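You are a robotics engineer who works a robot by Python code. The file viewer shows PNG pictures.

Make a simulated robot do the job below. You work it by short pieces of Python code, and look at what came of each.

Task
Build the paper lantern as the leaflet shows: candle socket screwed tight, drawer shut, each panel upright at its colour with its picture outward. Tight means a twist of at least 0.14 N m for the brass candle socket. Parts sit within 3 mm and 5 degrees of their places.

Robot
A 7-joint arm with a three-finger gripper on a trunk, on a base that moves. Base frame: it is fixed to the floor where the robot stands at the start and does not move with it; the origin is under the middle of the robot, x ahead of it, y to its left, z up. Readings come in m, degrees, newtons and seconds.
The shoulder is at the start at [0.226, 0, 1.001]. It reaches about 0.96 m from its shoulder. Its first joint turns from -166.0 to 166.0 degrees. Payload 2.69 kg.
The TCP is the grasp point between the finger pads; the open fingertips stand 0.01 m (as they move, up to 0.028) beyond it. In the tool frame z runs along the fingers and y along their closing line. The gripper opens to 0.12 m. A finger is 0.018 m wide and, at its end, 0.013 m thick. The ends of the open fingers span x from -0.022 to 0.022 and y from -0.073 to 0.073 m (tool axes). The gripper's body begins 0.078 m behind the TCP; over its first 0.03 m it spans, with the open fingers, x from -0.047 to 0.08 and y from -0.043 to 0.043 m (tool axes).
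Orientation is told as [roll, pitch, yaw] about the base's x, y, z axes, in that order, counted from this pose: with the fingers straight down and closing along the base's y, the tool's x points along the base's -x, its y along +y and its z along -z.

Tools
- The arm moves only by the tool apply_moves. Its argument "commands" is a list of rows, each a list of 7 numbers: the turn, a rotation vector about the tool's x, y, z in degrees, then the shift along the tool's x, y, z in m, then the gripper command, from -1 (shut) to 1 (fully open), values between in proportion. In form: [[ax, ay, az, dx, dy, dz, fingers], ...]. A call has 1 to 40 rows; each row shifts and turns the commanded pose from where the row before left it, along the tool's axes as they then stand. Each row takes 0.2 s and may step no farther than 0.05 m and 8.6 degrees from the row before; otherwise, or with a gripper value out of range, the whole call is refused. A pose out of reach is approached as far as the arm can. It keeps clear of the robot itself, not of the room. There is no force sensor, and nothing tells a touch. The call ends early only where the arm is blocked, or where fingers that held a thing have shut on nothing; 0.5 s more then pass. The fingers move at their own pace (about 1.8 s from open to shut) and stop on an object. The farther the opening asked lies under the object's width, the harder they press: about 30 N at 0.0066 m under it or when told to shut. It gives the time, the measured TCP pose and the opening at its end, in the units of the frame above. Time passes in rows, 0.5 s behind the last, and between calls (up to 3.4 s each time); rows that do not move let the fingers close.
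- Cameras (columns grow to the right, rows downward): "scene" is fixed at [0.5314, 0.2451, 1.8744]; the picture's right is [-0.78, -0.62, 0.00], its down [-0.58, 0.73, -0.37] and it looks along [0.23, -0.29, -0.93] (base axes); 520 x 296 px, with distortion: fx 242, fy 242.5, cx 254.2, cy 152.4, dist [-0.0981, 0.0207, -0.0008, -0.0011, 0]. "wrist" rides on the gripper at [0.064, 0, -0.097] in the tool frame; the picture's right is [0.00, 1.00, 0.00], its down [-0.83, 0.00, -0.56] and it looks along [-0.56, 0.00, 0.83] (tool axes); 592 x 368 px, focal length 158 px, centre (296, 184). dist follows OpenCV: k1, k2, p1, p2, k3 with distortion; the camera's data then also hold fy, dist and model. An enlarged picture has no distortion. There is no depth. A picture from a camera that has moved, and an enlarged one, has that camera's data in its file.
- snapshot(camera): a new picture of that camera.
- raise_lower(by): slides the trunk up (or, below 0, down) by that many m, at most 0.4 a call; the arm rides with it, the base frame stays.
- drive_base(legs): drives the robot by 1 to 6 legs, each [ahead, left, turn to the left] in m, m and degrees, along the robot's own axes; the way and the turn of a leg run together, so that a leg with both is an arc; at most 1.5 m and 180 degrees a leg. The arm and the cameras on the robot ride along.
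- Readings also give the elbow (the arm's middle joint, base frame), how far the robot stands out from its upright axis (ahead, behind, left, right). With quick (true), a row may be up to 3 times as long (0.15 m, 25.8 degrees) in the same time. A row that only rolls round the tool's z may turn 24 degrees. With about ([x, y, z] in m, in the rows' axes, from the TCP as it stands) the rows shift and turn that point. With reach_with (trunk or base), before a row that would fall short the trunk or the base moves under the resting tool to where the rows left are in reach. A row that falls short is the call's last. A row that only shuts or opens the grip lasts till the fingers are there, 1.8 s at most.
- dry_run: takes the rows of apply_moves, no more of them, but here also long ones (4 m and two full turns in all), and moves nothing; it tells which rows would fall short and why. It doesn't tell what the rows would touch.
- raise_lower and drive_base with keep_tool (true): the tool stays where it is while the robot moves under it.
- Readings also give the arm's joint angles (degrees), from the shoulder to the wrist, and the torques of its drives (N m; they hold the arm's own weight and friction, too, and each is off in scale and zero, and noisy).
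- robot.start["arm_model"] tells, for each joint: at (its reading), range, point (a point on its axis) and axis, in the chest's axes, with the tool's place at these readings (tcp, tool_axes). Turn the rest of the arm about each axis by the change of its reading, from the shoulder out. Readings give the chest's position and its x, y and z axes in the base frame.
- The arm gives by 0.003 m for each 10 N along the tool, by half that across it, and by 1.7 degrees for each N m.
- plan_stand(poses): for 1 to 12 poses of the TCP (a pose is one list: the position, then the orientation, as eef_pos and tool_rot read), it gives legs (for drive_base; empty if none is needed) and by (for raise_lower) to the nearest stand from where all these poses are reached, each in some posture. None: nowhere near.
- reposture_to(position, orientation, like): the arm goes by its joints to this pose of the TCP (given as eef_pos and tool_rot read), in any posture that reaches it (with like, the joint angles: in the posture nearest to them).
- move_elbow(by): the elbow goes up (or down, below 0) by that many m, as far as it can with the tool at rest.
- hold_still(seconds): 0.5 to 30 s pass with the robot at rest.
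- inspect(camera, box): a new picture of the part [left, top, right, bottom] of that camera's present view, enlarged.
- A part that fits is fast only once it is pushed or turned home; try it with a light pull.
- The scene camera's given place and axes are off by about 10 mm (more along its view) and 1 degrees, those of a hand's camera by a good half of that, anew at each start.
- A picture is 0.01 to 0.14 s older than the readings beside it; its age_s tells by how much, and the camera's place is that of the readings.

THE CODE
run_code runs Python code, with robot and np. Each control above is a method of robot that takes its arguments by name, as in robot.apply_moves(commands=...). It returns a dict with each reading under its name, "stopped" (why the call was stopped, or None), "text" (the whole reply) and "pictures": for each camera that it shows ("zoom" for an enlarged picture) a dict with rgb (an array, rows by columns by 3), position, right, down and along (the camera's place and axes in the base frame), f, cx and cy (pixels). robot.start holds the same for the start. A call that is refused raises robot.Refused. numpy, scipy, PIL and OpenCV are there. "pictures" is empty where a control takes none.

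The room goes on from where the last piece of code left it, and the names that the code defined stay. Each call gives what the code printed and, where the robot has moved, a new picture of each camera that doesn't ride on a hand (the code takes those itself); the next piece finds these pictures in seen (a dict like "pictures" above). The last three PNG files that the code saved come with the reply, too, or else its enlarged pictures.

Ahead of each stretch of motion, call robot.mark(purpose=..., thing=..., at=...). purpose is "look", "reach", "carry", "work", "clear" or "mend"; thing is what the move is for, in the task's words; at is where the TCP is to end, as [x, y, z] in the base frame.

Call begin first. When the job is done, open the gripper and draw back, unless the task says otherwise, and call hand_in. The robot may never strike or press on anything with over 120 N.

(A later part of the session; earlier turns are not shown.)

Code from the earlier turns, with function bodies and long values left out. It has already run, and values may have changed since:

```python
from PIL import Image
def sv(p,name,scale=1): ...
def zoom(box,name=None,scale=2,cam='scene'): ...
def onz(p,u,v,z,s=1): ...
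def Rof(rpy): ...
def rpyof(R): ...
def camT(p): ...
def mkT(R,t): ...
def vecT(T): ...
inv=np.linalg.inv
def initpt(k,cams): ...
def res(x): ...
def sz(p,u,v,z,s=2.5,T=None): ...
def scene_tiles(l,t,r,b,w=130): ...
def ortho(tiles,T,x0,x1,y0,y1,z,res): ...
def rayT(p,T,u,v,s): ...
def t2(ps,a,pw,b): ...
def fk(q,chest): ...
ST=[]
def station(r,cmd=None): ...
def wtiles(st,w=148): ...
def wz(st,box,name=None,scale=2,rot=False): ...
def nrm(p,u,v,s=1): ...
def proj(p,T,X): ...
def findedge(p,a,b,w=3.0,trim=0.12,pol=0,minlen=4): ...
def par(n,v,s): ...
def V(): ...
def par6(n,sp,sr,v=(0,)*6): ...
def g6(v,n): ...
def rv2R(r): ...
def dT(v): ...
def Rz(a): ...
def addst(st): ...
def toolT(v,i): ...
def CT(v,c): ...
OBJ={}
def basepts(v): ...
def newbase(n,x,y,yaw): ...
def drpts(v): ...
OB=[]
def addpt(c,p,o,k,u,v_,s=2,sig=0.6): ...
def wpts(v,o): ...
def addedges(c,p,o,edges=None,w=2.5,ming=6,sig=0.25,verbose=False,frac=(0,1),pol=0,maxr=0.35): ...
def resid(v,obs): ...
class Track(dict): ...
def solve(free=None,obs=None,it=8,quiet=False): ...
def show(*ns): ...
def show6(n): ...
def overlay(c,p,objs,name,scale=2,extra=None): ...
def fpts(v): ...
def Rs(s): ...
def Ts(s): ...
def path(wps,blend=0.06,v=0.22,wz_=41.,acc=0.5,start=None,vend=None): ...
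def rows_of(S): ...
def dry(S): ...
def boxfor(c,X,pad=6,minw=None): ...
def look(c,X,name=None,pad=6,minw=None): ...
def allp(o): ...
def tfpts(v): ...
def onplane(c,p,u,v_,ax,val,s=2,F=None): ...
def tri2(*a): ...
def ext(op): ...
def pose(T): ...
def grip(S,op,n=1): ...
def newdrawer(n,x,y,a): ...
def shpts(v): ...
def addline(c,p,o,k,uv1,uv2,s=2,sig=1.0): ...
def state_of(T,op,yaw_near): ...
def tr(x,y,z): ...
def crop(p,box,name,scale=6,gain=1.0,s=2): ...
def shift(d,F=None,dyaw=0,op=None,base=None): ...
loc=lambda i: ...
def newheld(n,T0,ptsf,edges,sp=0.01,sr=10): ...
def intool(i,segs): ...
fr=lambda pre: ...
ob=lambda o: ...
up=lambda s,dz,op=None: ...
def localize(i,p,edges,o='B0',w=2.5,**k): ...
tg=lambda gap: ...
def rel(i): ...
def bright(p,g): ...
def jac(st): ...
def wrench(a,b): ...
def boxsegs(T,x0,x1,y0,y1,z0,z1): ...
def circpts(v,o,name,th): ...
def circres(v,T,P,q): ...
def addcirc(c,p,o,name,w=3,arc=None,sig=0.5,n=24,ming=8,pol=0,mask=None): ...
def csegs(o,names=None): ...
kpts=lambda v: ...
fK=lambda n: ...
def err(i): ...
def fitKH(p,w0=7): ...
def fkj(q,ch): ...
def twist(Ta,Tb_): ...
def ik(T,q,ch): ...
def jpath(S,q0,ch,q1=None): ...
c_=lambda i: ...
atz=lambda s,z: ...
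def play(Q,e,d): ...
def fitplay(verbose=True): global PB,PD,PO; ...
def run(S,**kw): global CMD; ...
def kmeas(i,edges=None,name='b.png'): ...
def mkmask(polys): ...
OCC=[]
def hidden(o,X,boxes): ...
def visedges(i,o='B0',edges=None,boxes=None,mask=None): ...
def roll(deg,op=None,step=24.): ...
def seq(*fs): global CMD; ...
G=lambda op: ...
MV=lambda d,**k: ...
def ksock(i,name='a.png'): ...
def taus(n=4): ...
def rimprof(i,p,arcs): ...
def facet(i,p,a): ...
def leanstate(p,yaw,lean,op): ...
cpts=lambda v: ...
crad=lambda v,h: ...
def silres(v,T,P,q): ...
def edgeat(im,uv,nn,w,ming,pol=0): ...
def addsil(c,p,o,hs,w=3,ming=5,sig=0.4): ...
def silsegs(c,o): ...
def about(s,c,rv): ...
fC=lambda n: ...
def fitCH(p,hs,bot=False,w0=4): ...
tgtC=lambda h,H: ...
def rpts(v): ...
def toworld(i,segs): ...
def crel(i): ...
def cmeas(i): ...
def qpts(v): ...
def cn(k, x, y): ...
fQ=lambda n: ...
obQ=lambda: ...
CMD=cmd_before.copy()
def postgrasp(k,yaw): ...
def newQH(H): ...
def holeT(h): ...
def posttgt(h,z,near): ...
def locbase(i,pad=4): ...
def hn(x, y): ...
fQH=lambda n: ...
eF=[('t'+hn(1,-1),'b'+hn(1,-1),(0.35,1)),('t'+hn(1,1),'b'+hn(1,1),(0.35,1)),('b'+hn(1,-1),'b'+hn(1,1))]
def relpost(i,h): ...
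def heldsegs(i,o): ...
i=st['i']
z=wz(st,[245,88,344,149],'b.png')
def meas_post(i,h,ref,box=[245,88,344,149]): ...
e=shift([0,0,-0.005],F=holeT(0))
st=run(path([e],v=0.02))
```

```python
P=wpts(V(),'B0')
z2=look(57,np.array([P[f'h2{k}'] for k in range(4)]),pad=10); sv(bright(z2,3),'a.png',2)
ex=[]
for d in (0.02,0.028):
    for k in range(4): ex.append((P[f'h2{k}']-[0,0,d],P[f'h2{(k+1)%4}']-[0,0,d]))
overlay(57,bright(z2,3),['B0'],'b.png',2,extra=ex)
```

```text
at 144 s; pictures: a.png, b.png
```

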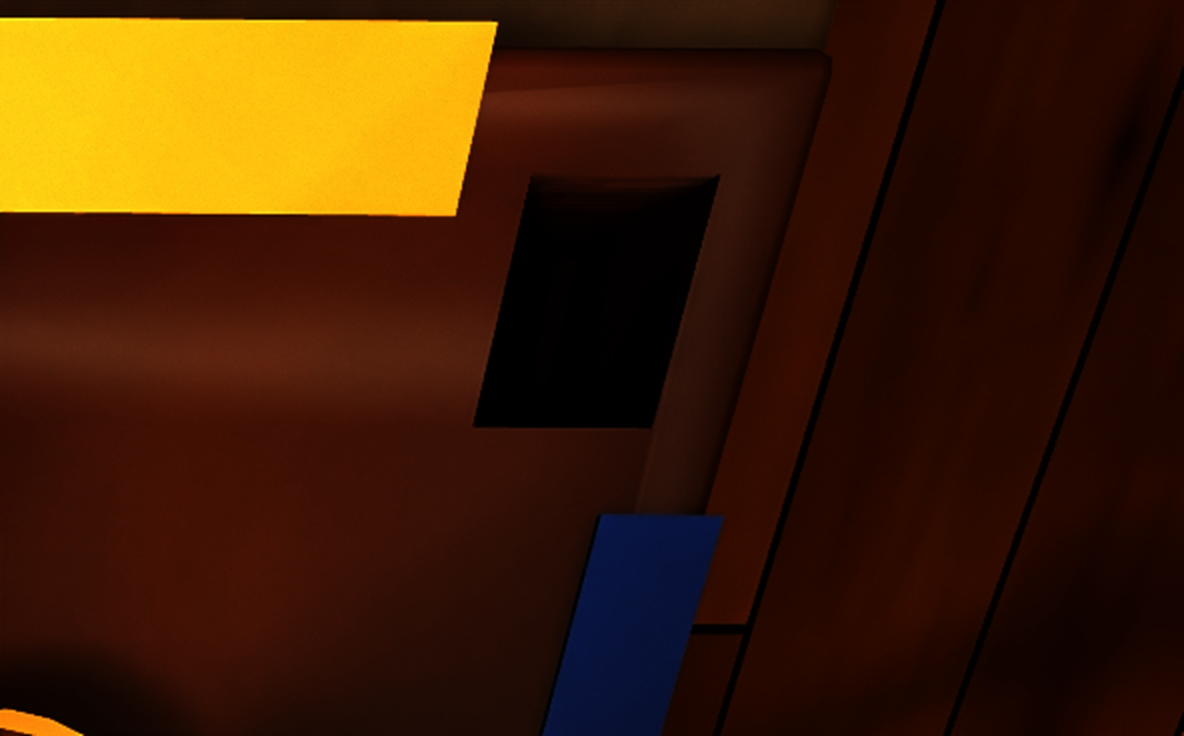

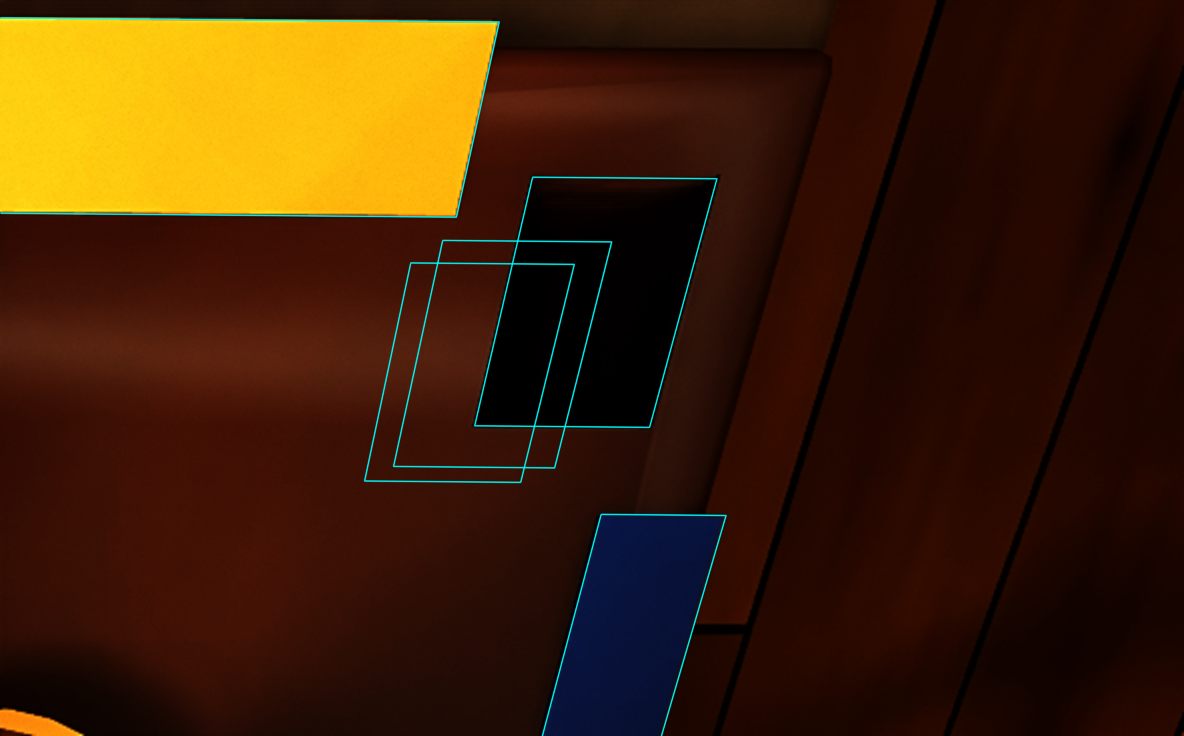

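```python
sv(bright(z2,0.5),'a.png',2)
overlay(57,bright(z2,0.5),['B0'],'b.png',2,extra=ex)
```

```text
at 144 s; pictures: a.png, b.png
```

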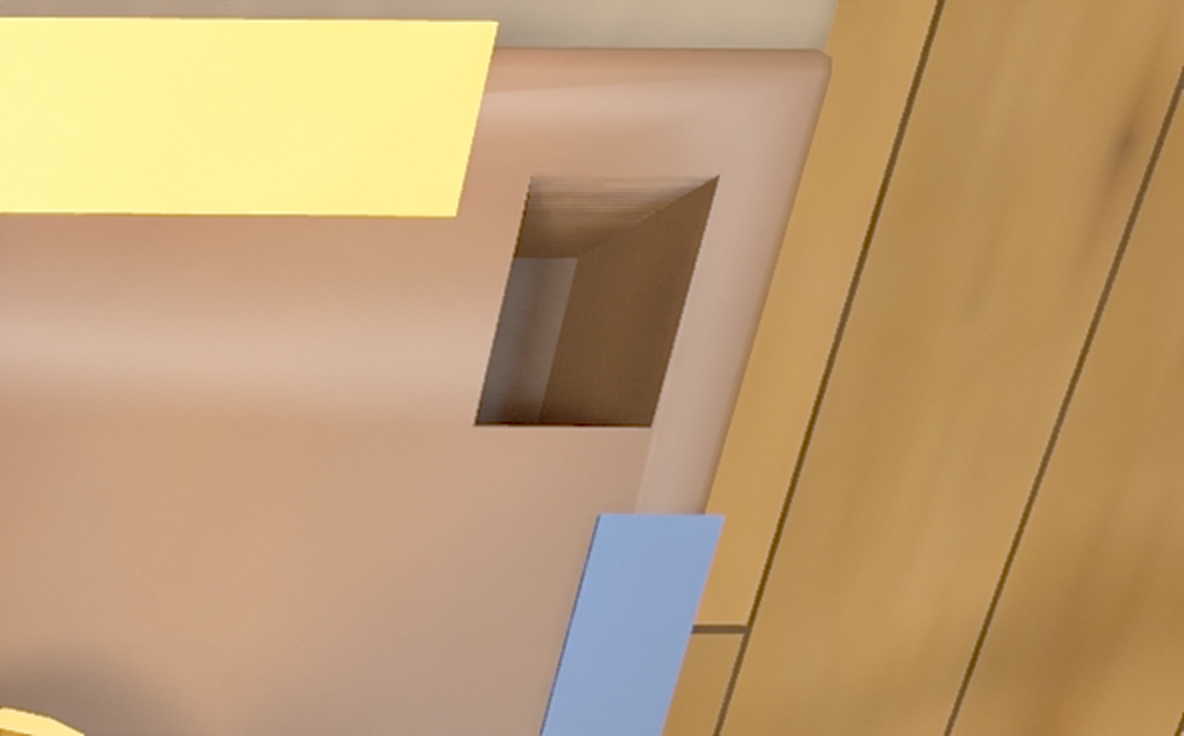

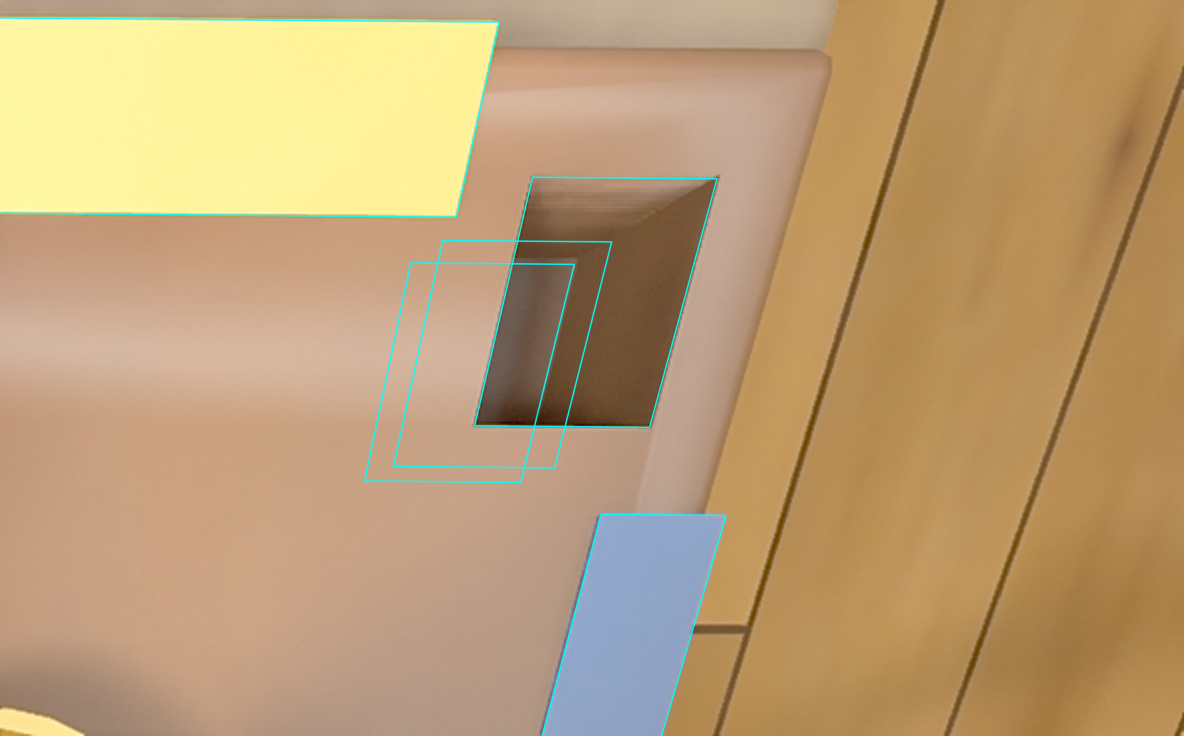

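```python
eF0=list(eF)
def meas_in(i,h,ref,box=[215,95,370,225]):
    p=locbase(i); z=wz(ST[i],box,'b.png'); T=relpost(i,h)
    overlay(i,z,['B0'],'c.png',2,extra=heldsegs(i,'QH')); print('F',np.round(wrench(ST[i],ST[ref]),2),'err',err(i)); return z
e=shift([-0.0004,0.0008,-0.0205],F=holeT(0))
robot.mark(purpose='work',thing='post',at=[float(x) for x in e[:3]])
st=run(path([e],v=0.04)); z58=meas_in(st['i'],0,57)
```

```text
st 58 t 145.4 stop None pos [0.7763, -0.2155, 0.9757] rot [-0.7, -0.2, 91.9] | cam-> [ 0.7754 -0.2148  0.9751] [-0.63 -0.25 92.18] open 0.0178
   q [-59.7, 108.4, 64.7, 121.4, 61.5, 100.5, 19.6] tau [-0.99, 12.54, -10.17, -3.45, -0.04, 0.05, -0.08] elbow [0.6192, 0.0987, 1.1314] trunk 0.035
   cmd [ 0.7746 -0.216   0.9759 91.8567  0.3067 -0.5886  0.01  ]
rms 0.89 n 52 last step 0.00318
edges 26 tool (array([ 0.7756, -0.2154,  0.9761]), array([-0.71, -0.23, 91.97]))
foot mm [  0.09  -0.12 -25.61] top mm [  0.13  -0.68 162.4 ] yaw -0.01
F [ 0.45 -0.67 -0.51  0.13  0.19 -0.06] err [ 0.001   0.0006  0.0002  0.1137 -0.0565 -0.1132  0.    ]
at 145 s; pictures: scene, b.png, c.png
```

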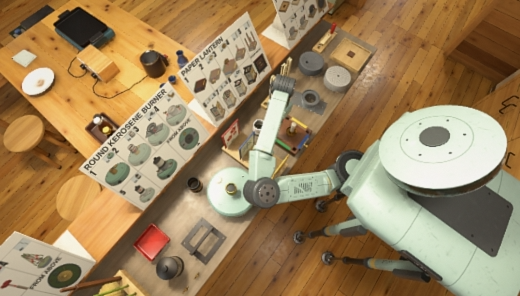

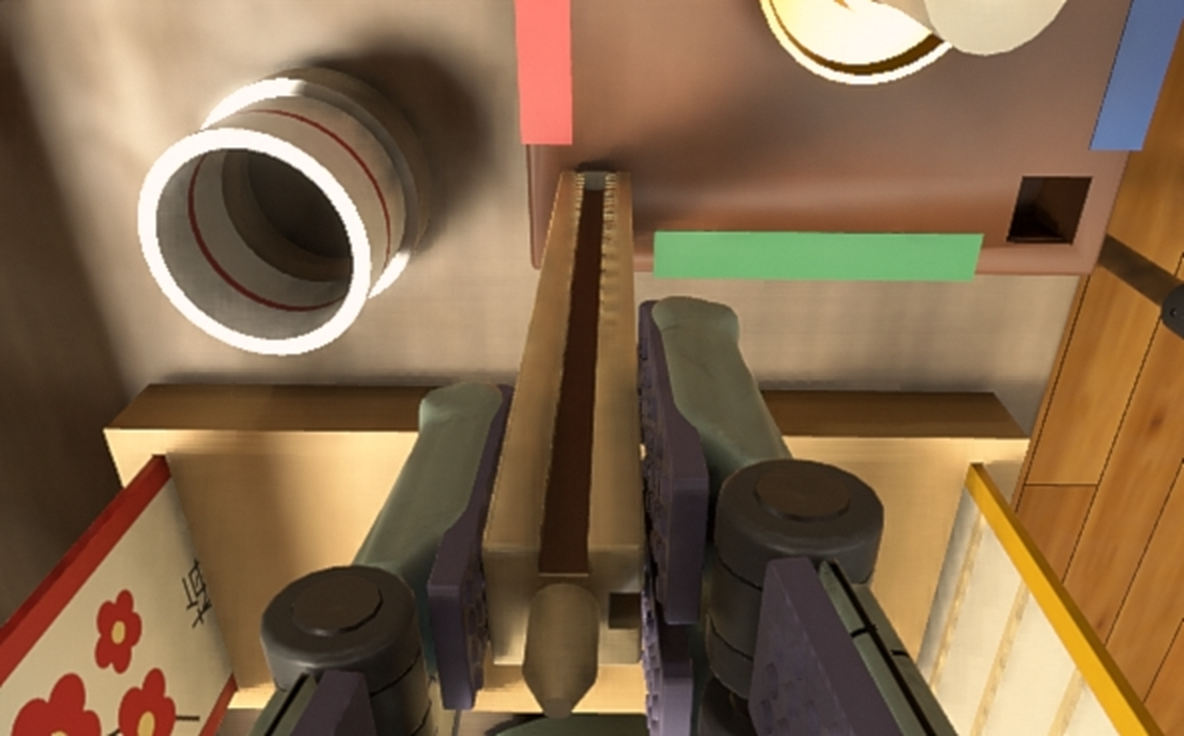

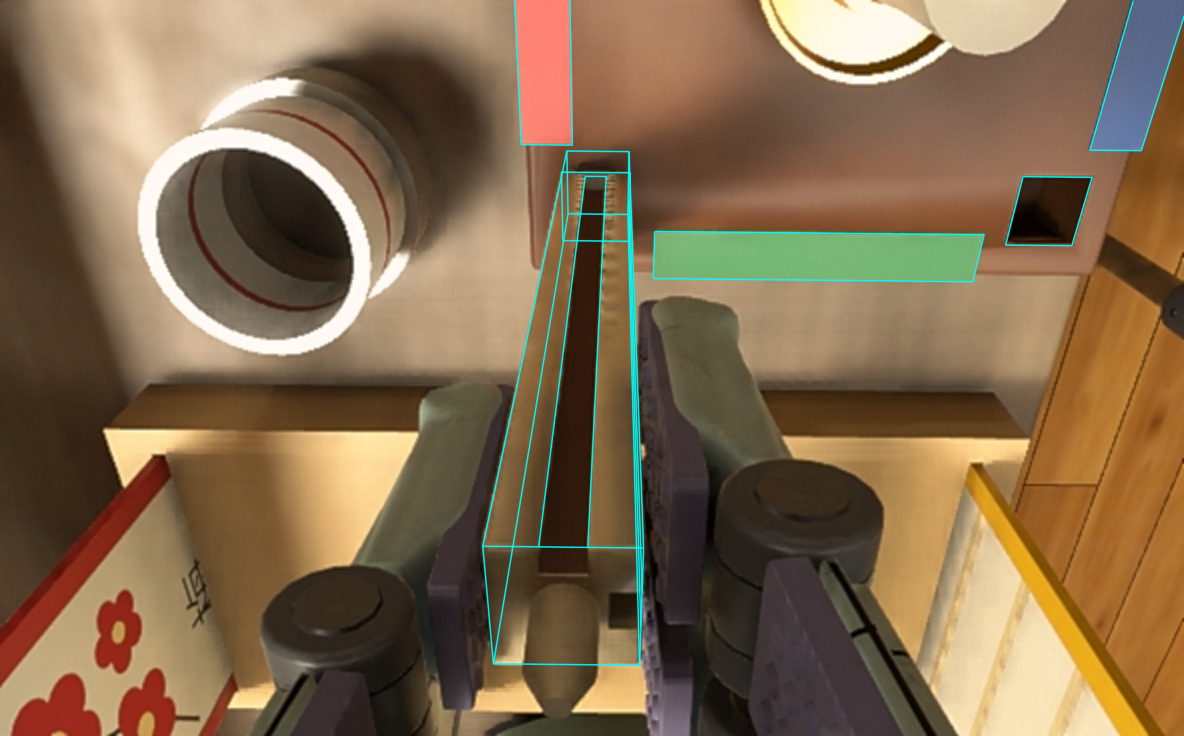

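```python
e=shift([0,0.0003,-0.0075],F=holeT(0))
st=run(path([e],v=0.02)); z59=meas_in(st['i'],0,58)
```

```text
st 59 t 146.2 stop None pos [0.7743, -0.2151, 0.9747] rot [-0.7, -0.2, 91.9] | cam-> [ 0.7756 -0.2151  0.9752] [-0.9  -0.28 92.15] open 0.0178
   q [-59.7, 108.1, 64.9, 121.7, 61.9, 100.3, 19.5] tau [-0.61, 10.29, -6.73, -1.68, 0.13, -0.03, -0.17] elbow [0.6157, 0.0982, 1.128] trunk 0.035
   cmd [ 0.7746 -0.2163  0.9684 91.8567  0.3067 -0.5886  0.01  ]
rms 0.78 n 52 last step 0.00166
edges 26 tool (array([ 0.775 , -0.2155,  0.9742]), array([-0.97, -0.22, 91.97]))
foot mm [ -0.16   0.01 -27.52] top mm [  0.74  -0.56 160.48] yaw -0.01
F [  0.78  -0.9  -11.64   0.19  -0.03   0.09] err [ 0.0005  0.0007  0.0058  0.1136 -0.051  -0.3729  0.    ]
at 146 s; pictures: scene, b.png, c.png
```

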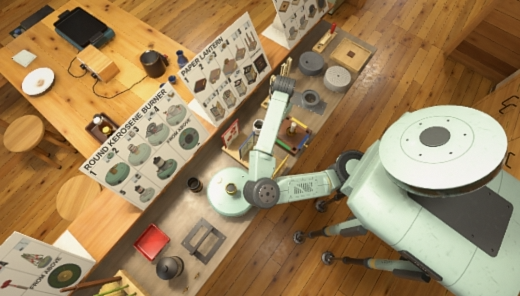

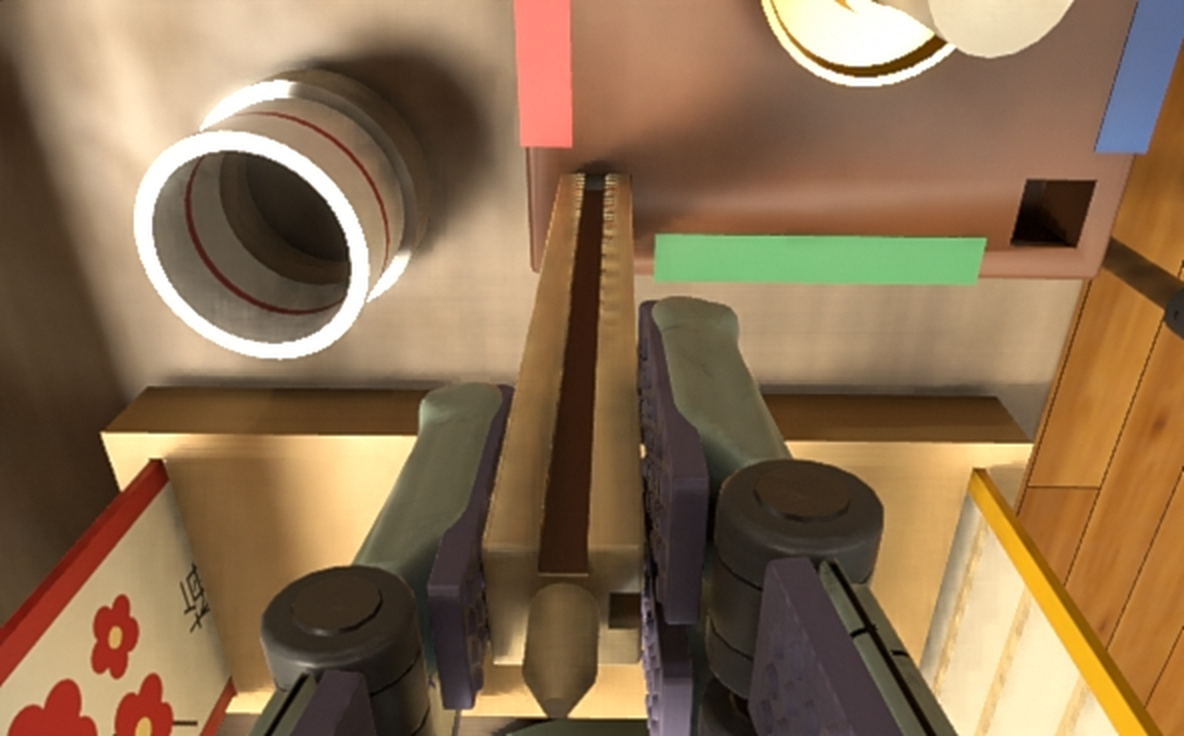

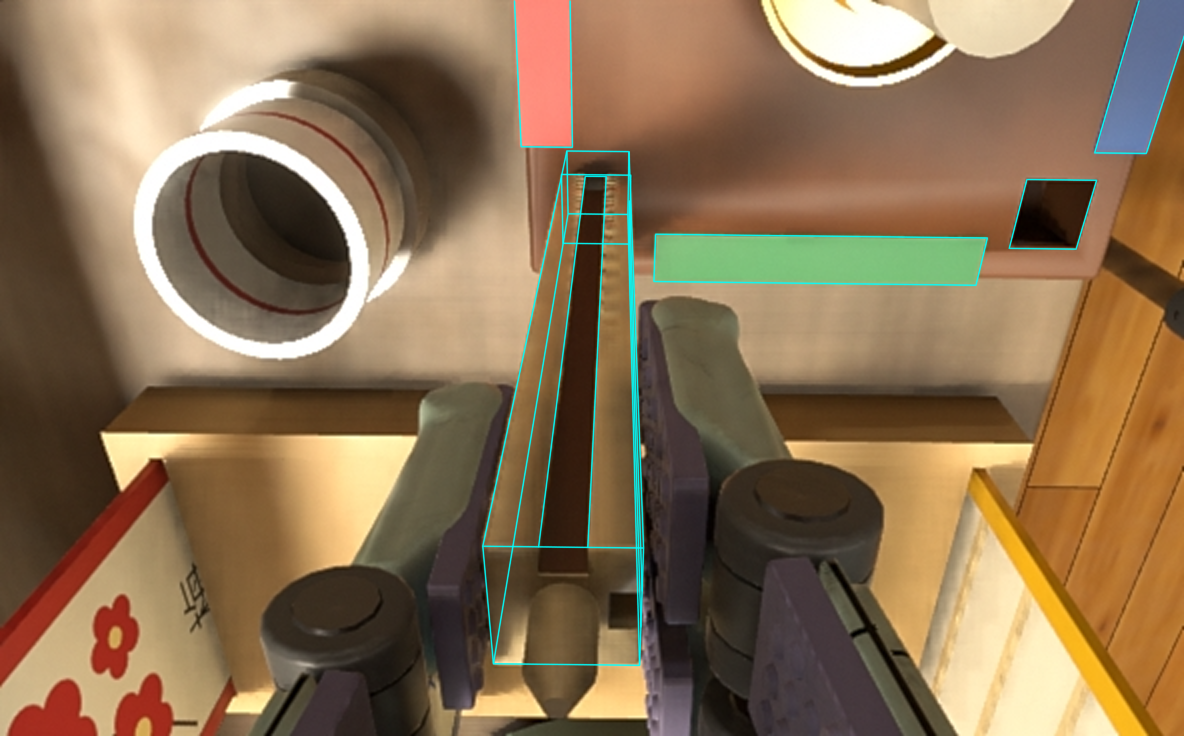

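```python
st=run(seq(MV([0,0,-0.0025]))); z60=meas_in(st['i'],0,58)
st=run(path([shift([0,0,0.0108])],v=0.03)); z61=meas_in(st['i'],0,58)
```

```text
st 60 t 146.6 stop None pos [0.774, -0.2152, 0.9746] rot [-0.9, -0.2, 91.9] | cam-> [ 0.7744 -0.2164  0.9736] [-1.01 -0.19 92.22] open 0.0178
   q [-59.7, 108.1, 64.9, 121.8, 62.0, 100.2, 19.4] tau [-1.1, 9.54, -5.09, -1.22, 0.04, 0.02, -0.2] elbow [0.6157, 0.0982, 1.128] trunk 0.035
   cmd [ 0.7746 -0.2163  0.9659 91.8567  0.3067 -0.5886  0.01  ]
rms 0.80 n 52 last step 0.00114
edges 26 tool (array([ 0.7748, -0.2157,  0.9742]), array([-1.1 , -0.24, 91.98]))
foot mm [ -0.3    0.09 -27.55] top mm [  1.03  -0.43 160.45] yaw -0.00
F [  1.1    0.23 -16.24  -0.06   0.13   0.12] err [ 0.0002  0.0006  0.0083  0.1247 -0.0333 -0.5047  0.    ]
st 61 t 147.6 stop None pos [0.7765, -0.2166, 0.9787] rot [-0.7, -0.3, 91.9] | cam-> [ 0.7762 -0.2141  0.9796] [-0.71 -0.28 92.18] open 0.0178
   q [-59.6, 108.5, 64.4, 121.2, 61.3, 100.7, 19.6] tau [-0.22, 13.21, -10.11, -3.98, -0.07, 0.18, -0.13] elbow [0.6153, 0.0974, 1.1283] trunk 0.035
   cmd [ 0.7746 -0.2163  0.9767 91.8567  0.3067 -0.5886  0.01  ]
rms 0.94 n 52 last step 0.00478
edges 26 tool (array([ 0.7758, -0.216 ,  0.9787]), array([-0.74, -0.26, 91.95]))
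foot mm [ -0.17   0.42 -23.07] top mm [ -0.02  -0.02 164.93] yaw -0.04
F [ 2.67 -2.73  1.88  0.75  0.72  0.06] err [ 0.0012  0.0002  0.0019  0.0905 -0.0196 -0.1435  0.    ]
at 148 s; pictures: scene, b.png, c.png
```

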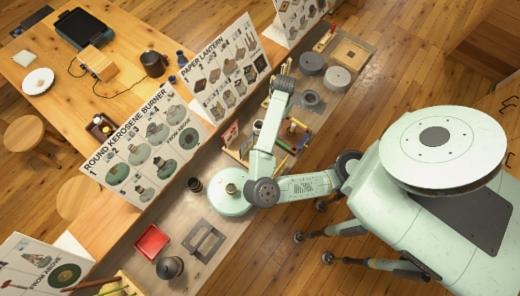

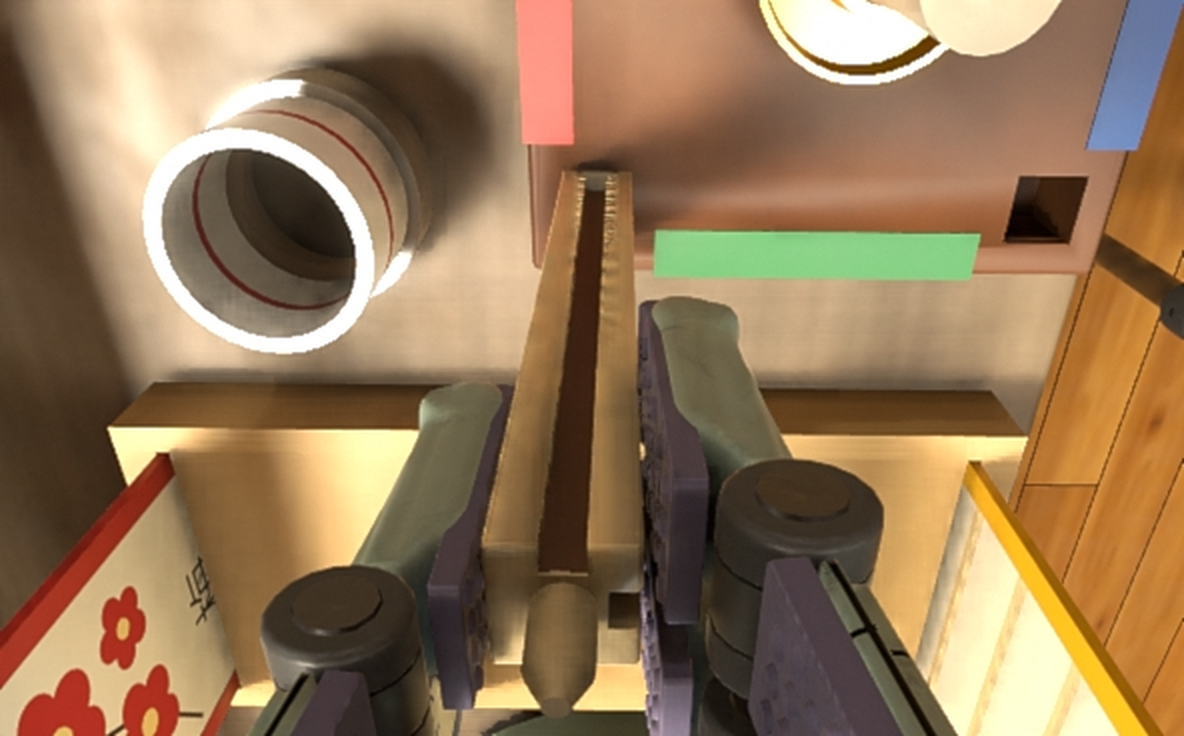

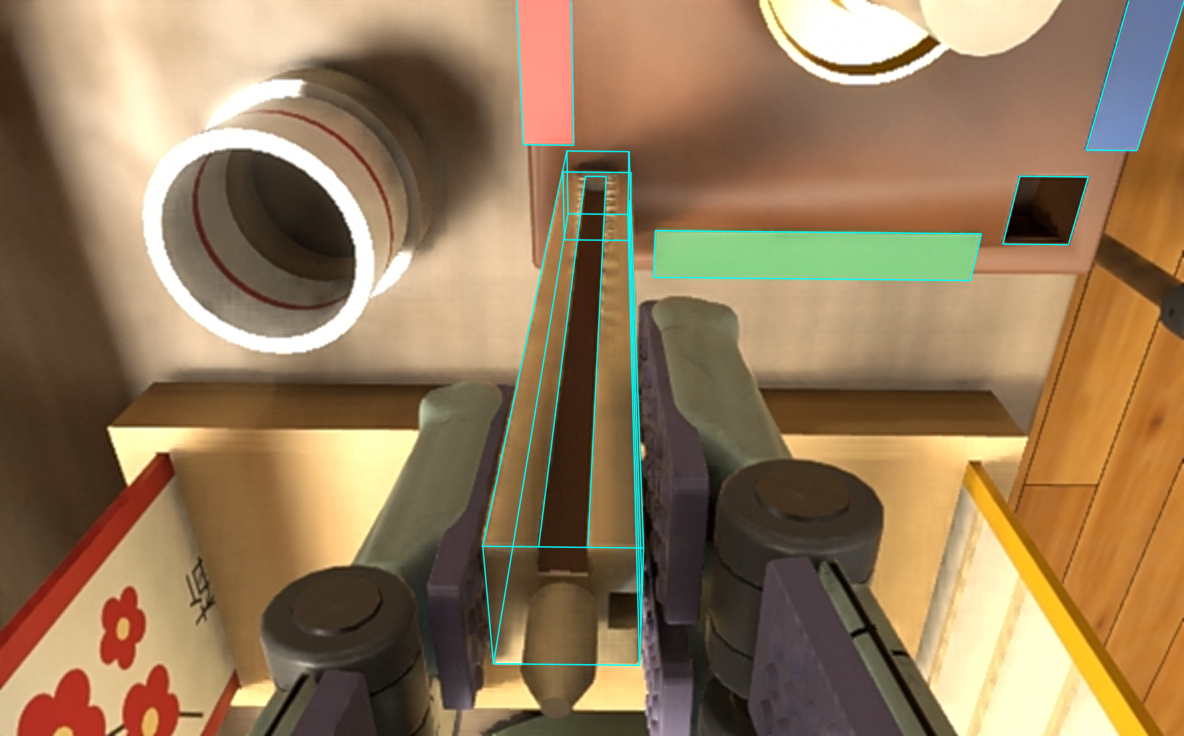

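```python
zs=zoom([178,15,280,135],'a.png',2)
w=robot.snapshot(camera='wrist')['pictures']['wrist']; sv(w,'b.png',2)
```

```text
at 148 s; pictures: a.png, b.png
```

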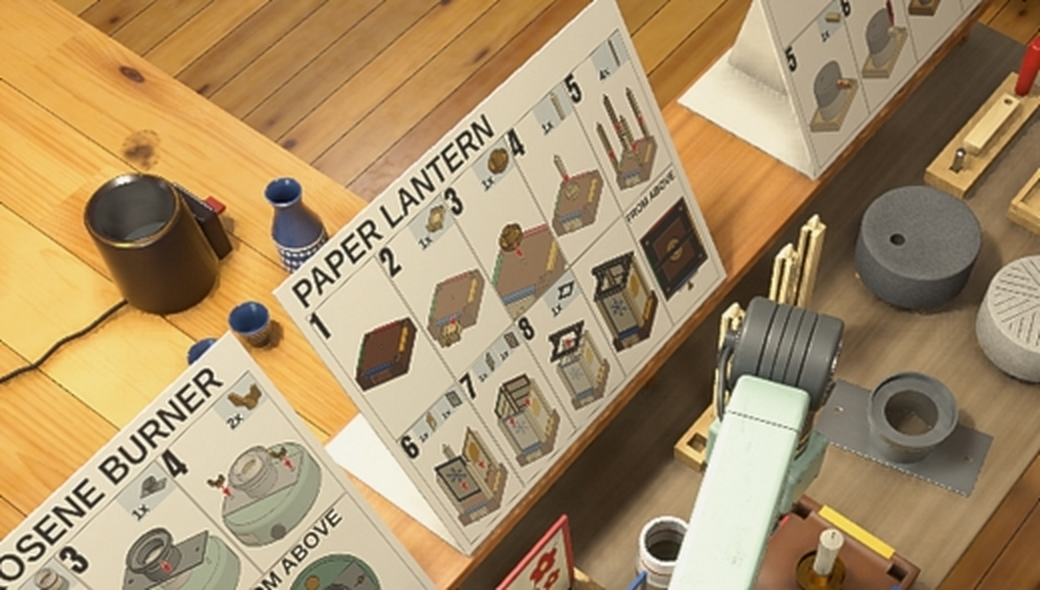

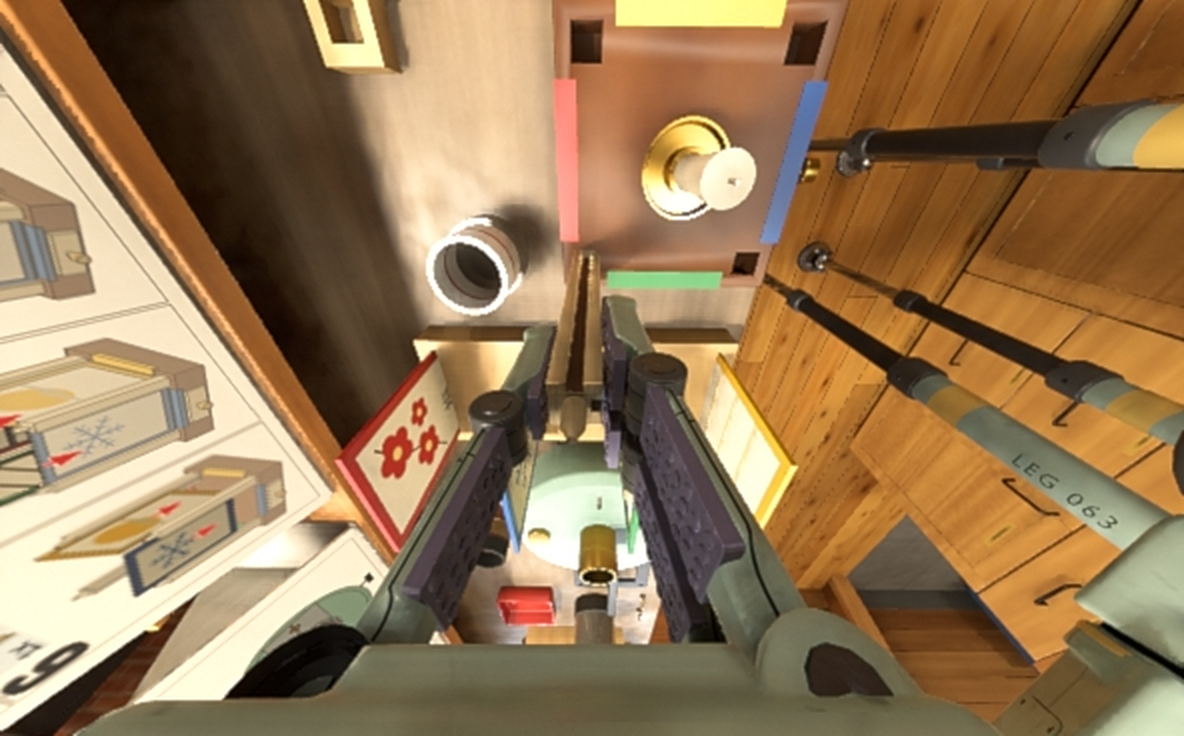

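```python
robot.mark(purpose='work',thing='post',at=[float(CMD[0]),float(CMD[1]),0.9742])
e=CMD.copy(); e[2]=0.9742-0.0135
st=run(path([e],v=0.03)); z62=meas_in(st['i'],0,58)
Image.open('c.png').save('a.png')
```

```text
st 62 t 148.6 stop None pos [0.7753, -0.2156, 0.9717] rot [-1.0, -0.1, 91.9] | cam-> [ 0.7751 -0.2153  0.9712] [-0.99 -0.14 92.15] open 0.0178
   q [-59.7, 107.9, 65.2, 122.1, 62.3, 99.9, 19.2] tau [-0.95, 9.66, -4.87, -1.14, -0.11, 0.2, -0.12] elbow [0.6183, 0.0994, 1.1262] trunk 0.035
   cmd [ 0.7746 -0.2163  0.9607 91.8567  0.3067 -0.5886  0.01  ]
rms 0.83 n 52 last step 0.000428
edges 26 tool (array([ 0.7754, -0.2161,  0.9712]), array([-1.16, -0.1 , 92.04]))
foot mm [ -1.07   0.93 -30.53] top mm [  0.46  -0.02 157.46] yaw 0.05
F [  1.34  -0.05 -16.13   0.13   0.38   0.04] err [ 0.0008  0.0002  0.0105  0.18   -0.1614 -0.5682  0.    ]
at 149 s; pictures: scene, b.png, c.png, a.png
```

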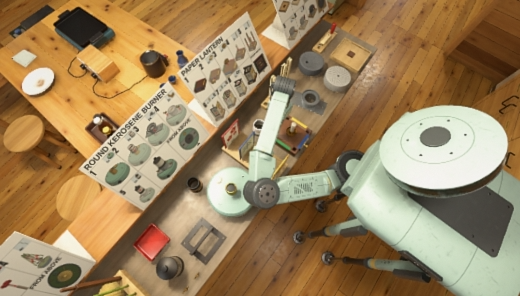

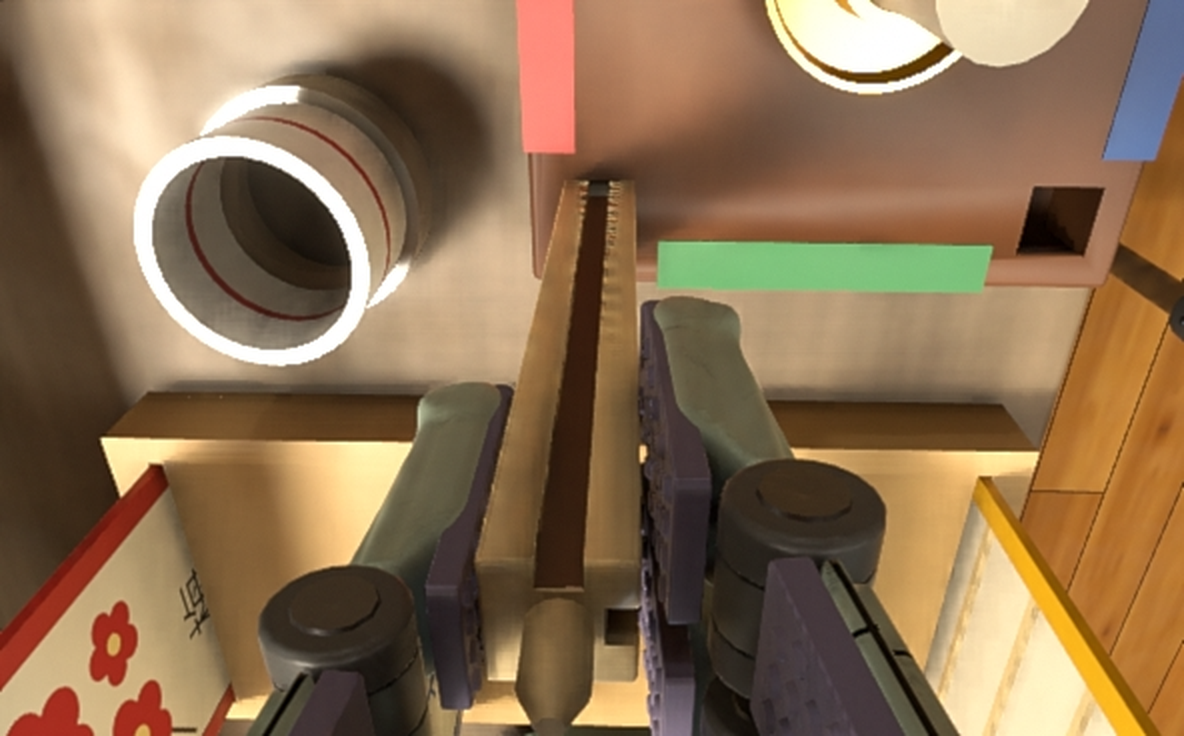

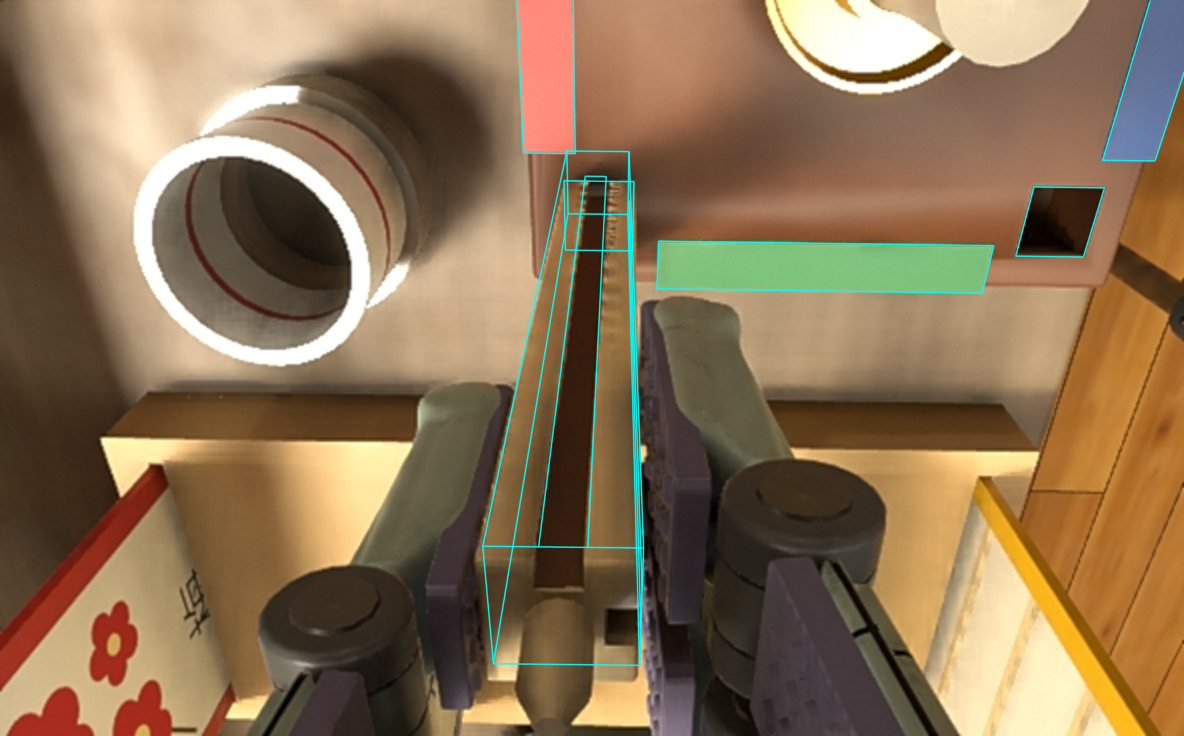

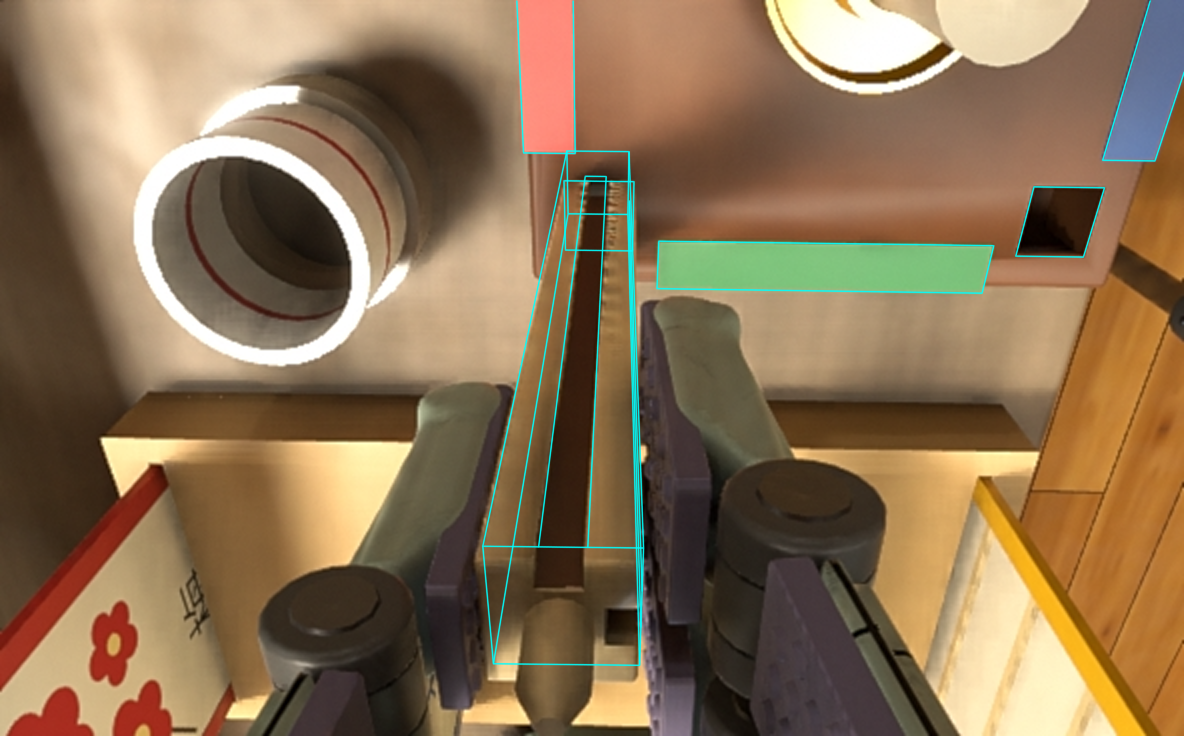

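```python
e=CMD.copy(); e[2]=0.9712+0.0005
st=run(path([e],v=0.03)); z63=meas_in(st['i'],0,58)
```

```text
st 63 t 149.6 stop None pos [0.7748, -0.2167, 0.9737] rot [-0.9, -0.4, 91.9] | cam-> [ 0.7748 -0.2161  0.9733] [-0.85 -0.47 92.25] open 0.0178
   q [-59.6, 108.3, 64.9, 121.9, 61.8, 100.3, 19.2] tau [-0.53, 13.1, -9.96, -3.3, -0.33, 0.38, -0.13] elbow [0.6181, 0.0992, 1.1258] trunk 0.035
   cmd [ 0.7746 -0.2163  0.9717 91.8567  0.3067 -0.5886  0.01  ]
rms 0.75 n 52 last step 0.00122
edges 26 tool (array([ 0.7751, -0.2165,  0.9735]), array([-0.98, -0.39, 92.02]))
foot mm [ -0.2    0.41 -28.28] top mm [  0.74   0.4  159.72] yaw 0.03
F [ 0.16 -1.62  0.93  0.58  0.44  0.06] err [ 0.0005 -0.0002  0.0018  0.1562  0.1208 -0.3784  0.    ]
at 150 s; pictures: scene, b.png, c.png
```

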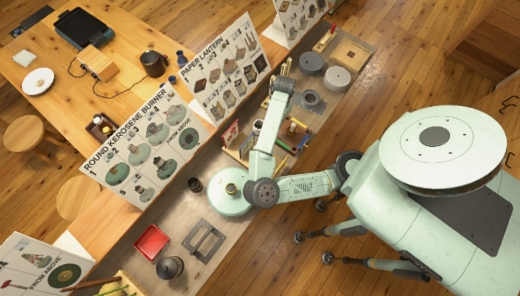

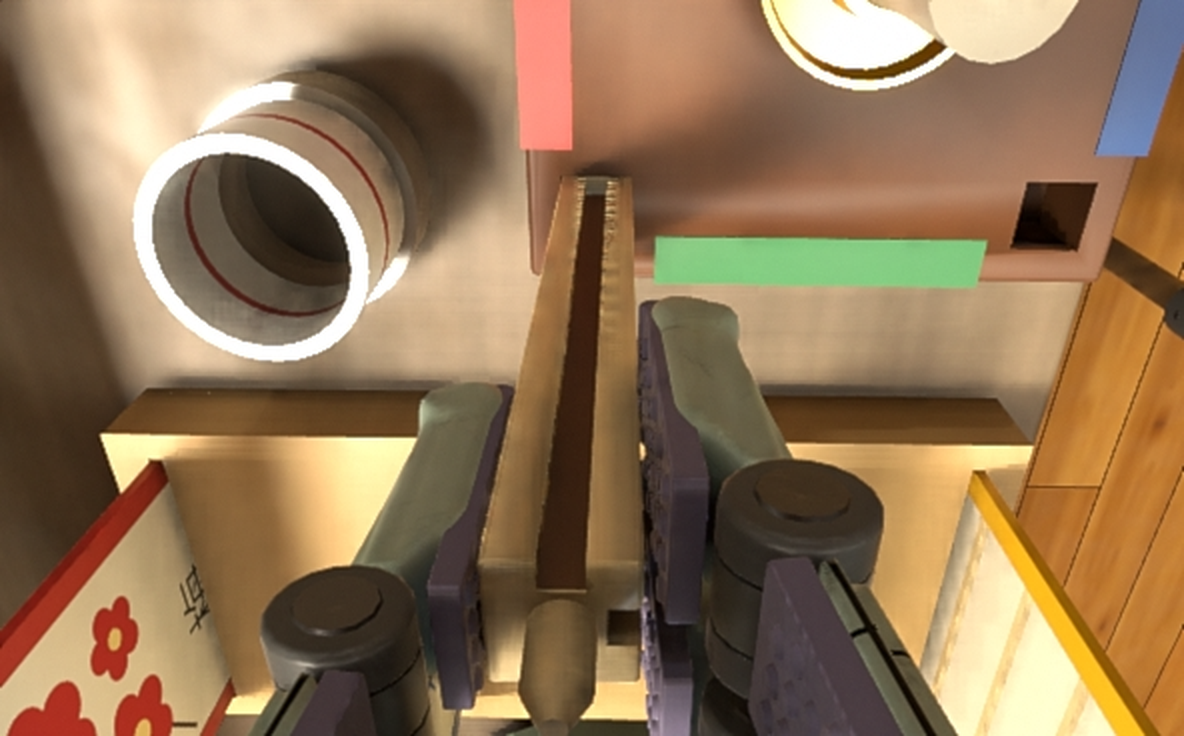

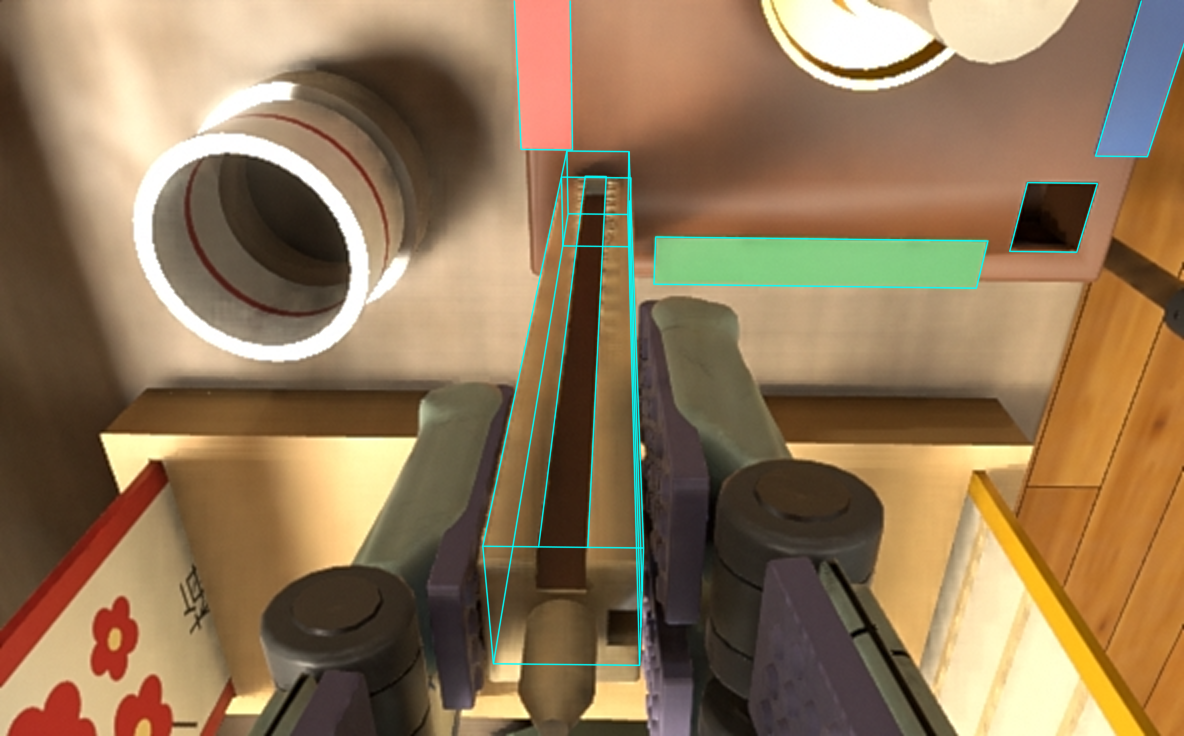

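```python
robot.mark(purpose='clear',thing='post',at=[float(CMD[0]),float(CMD[1]),float(CMD[2]-0.003)])
st=run(seq(MV([0.0003,0,-0.0032]),G(0.036)))
def addocc(h): OCC.append((holeT(h),np.array([-.0105,-.0105,0]),np.array([.0105,.0105,0.177])))
print(OCC[-1]); addocc(0)
e=postgrasp(1,90); print(e)
S=path([shift([0,-0.012,0.058]),shift([-0.03,0.02,0.085],base=e),up(e,0.072),e],blend=0.04); dry(S)
robot.mark(purpose='reach',thing='post',at=[float(x) for x in e[:3]])
st=run(S); i=st['i']
z=wz(st,[215,95,370,225],'b.png'); overlay(i,z,['Q1','R'],'c.png'); sv(st['w'],'a.png',2)
```

```text
st 64 t 150.4 stop None pos [0.7747, -0.216, 0.9702] rot [-0.9, -0.4, 91.8] | cam-> [ 0.7743 -0.216   0.9711] [-1.03 -0.41 92.14] open 0.0365
   q [-59.7, 108.0, 65.3, 122.3, 62.2, 100.0, 19.1] tau [-0.42, 12.54, -9.54, -3.74, -0.04, 0.16, -0.07] elbow [0.617, 0.098, 1.1267] trunk 0.035
   cmd [ 0.7749 -0.2163  0.9685 91.8567  0.3067 -0.5886  0.036 ]
(array([[ 0.9995, -0.0323,  0.    ,  0.7181],
       [ 0.0323,  0.9995,  0.    , -0.2777],
       [ 0.    ,  0.    ,  1.    ,  0.8253],
       [ 0.    ,  0.    ,  0.    ,  1.    ]]), (-0.012, -0.012, 0), (0.012, 0.012, 0.098))
[ 0.9263 -0.3897  0.9582 91.8192  0.      0.      0.036 ]
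10 rows: every row is in reach
st 65 t 152.9 stop None pos [0.9282, -0.3908, 0.9604] rot [-0.2, -0.2, 91.9] | cam-> [ 0.929  -0.3896  0.9593] [-0.14 -0.18 92.22] open 0.0365
   q [-21.4, 111.1, 84.4, 82.9, 69.8, 97.9, 24.1] tau [-0.92, 18.98, -11.55, -2.47, 0.04, 0.06, -0.2] elbow [0.7413, -0.0867, 1.1312] trunk 0.035
   cmd [ 0.9263 -0.3897  0.9582 91.8192  0.      0.      0.036 ]
at 153 s; pictures: scene, b.png, c.png, a.png
```

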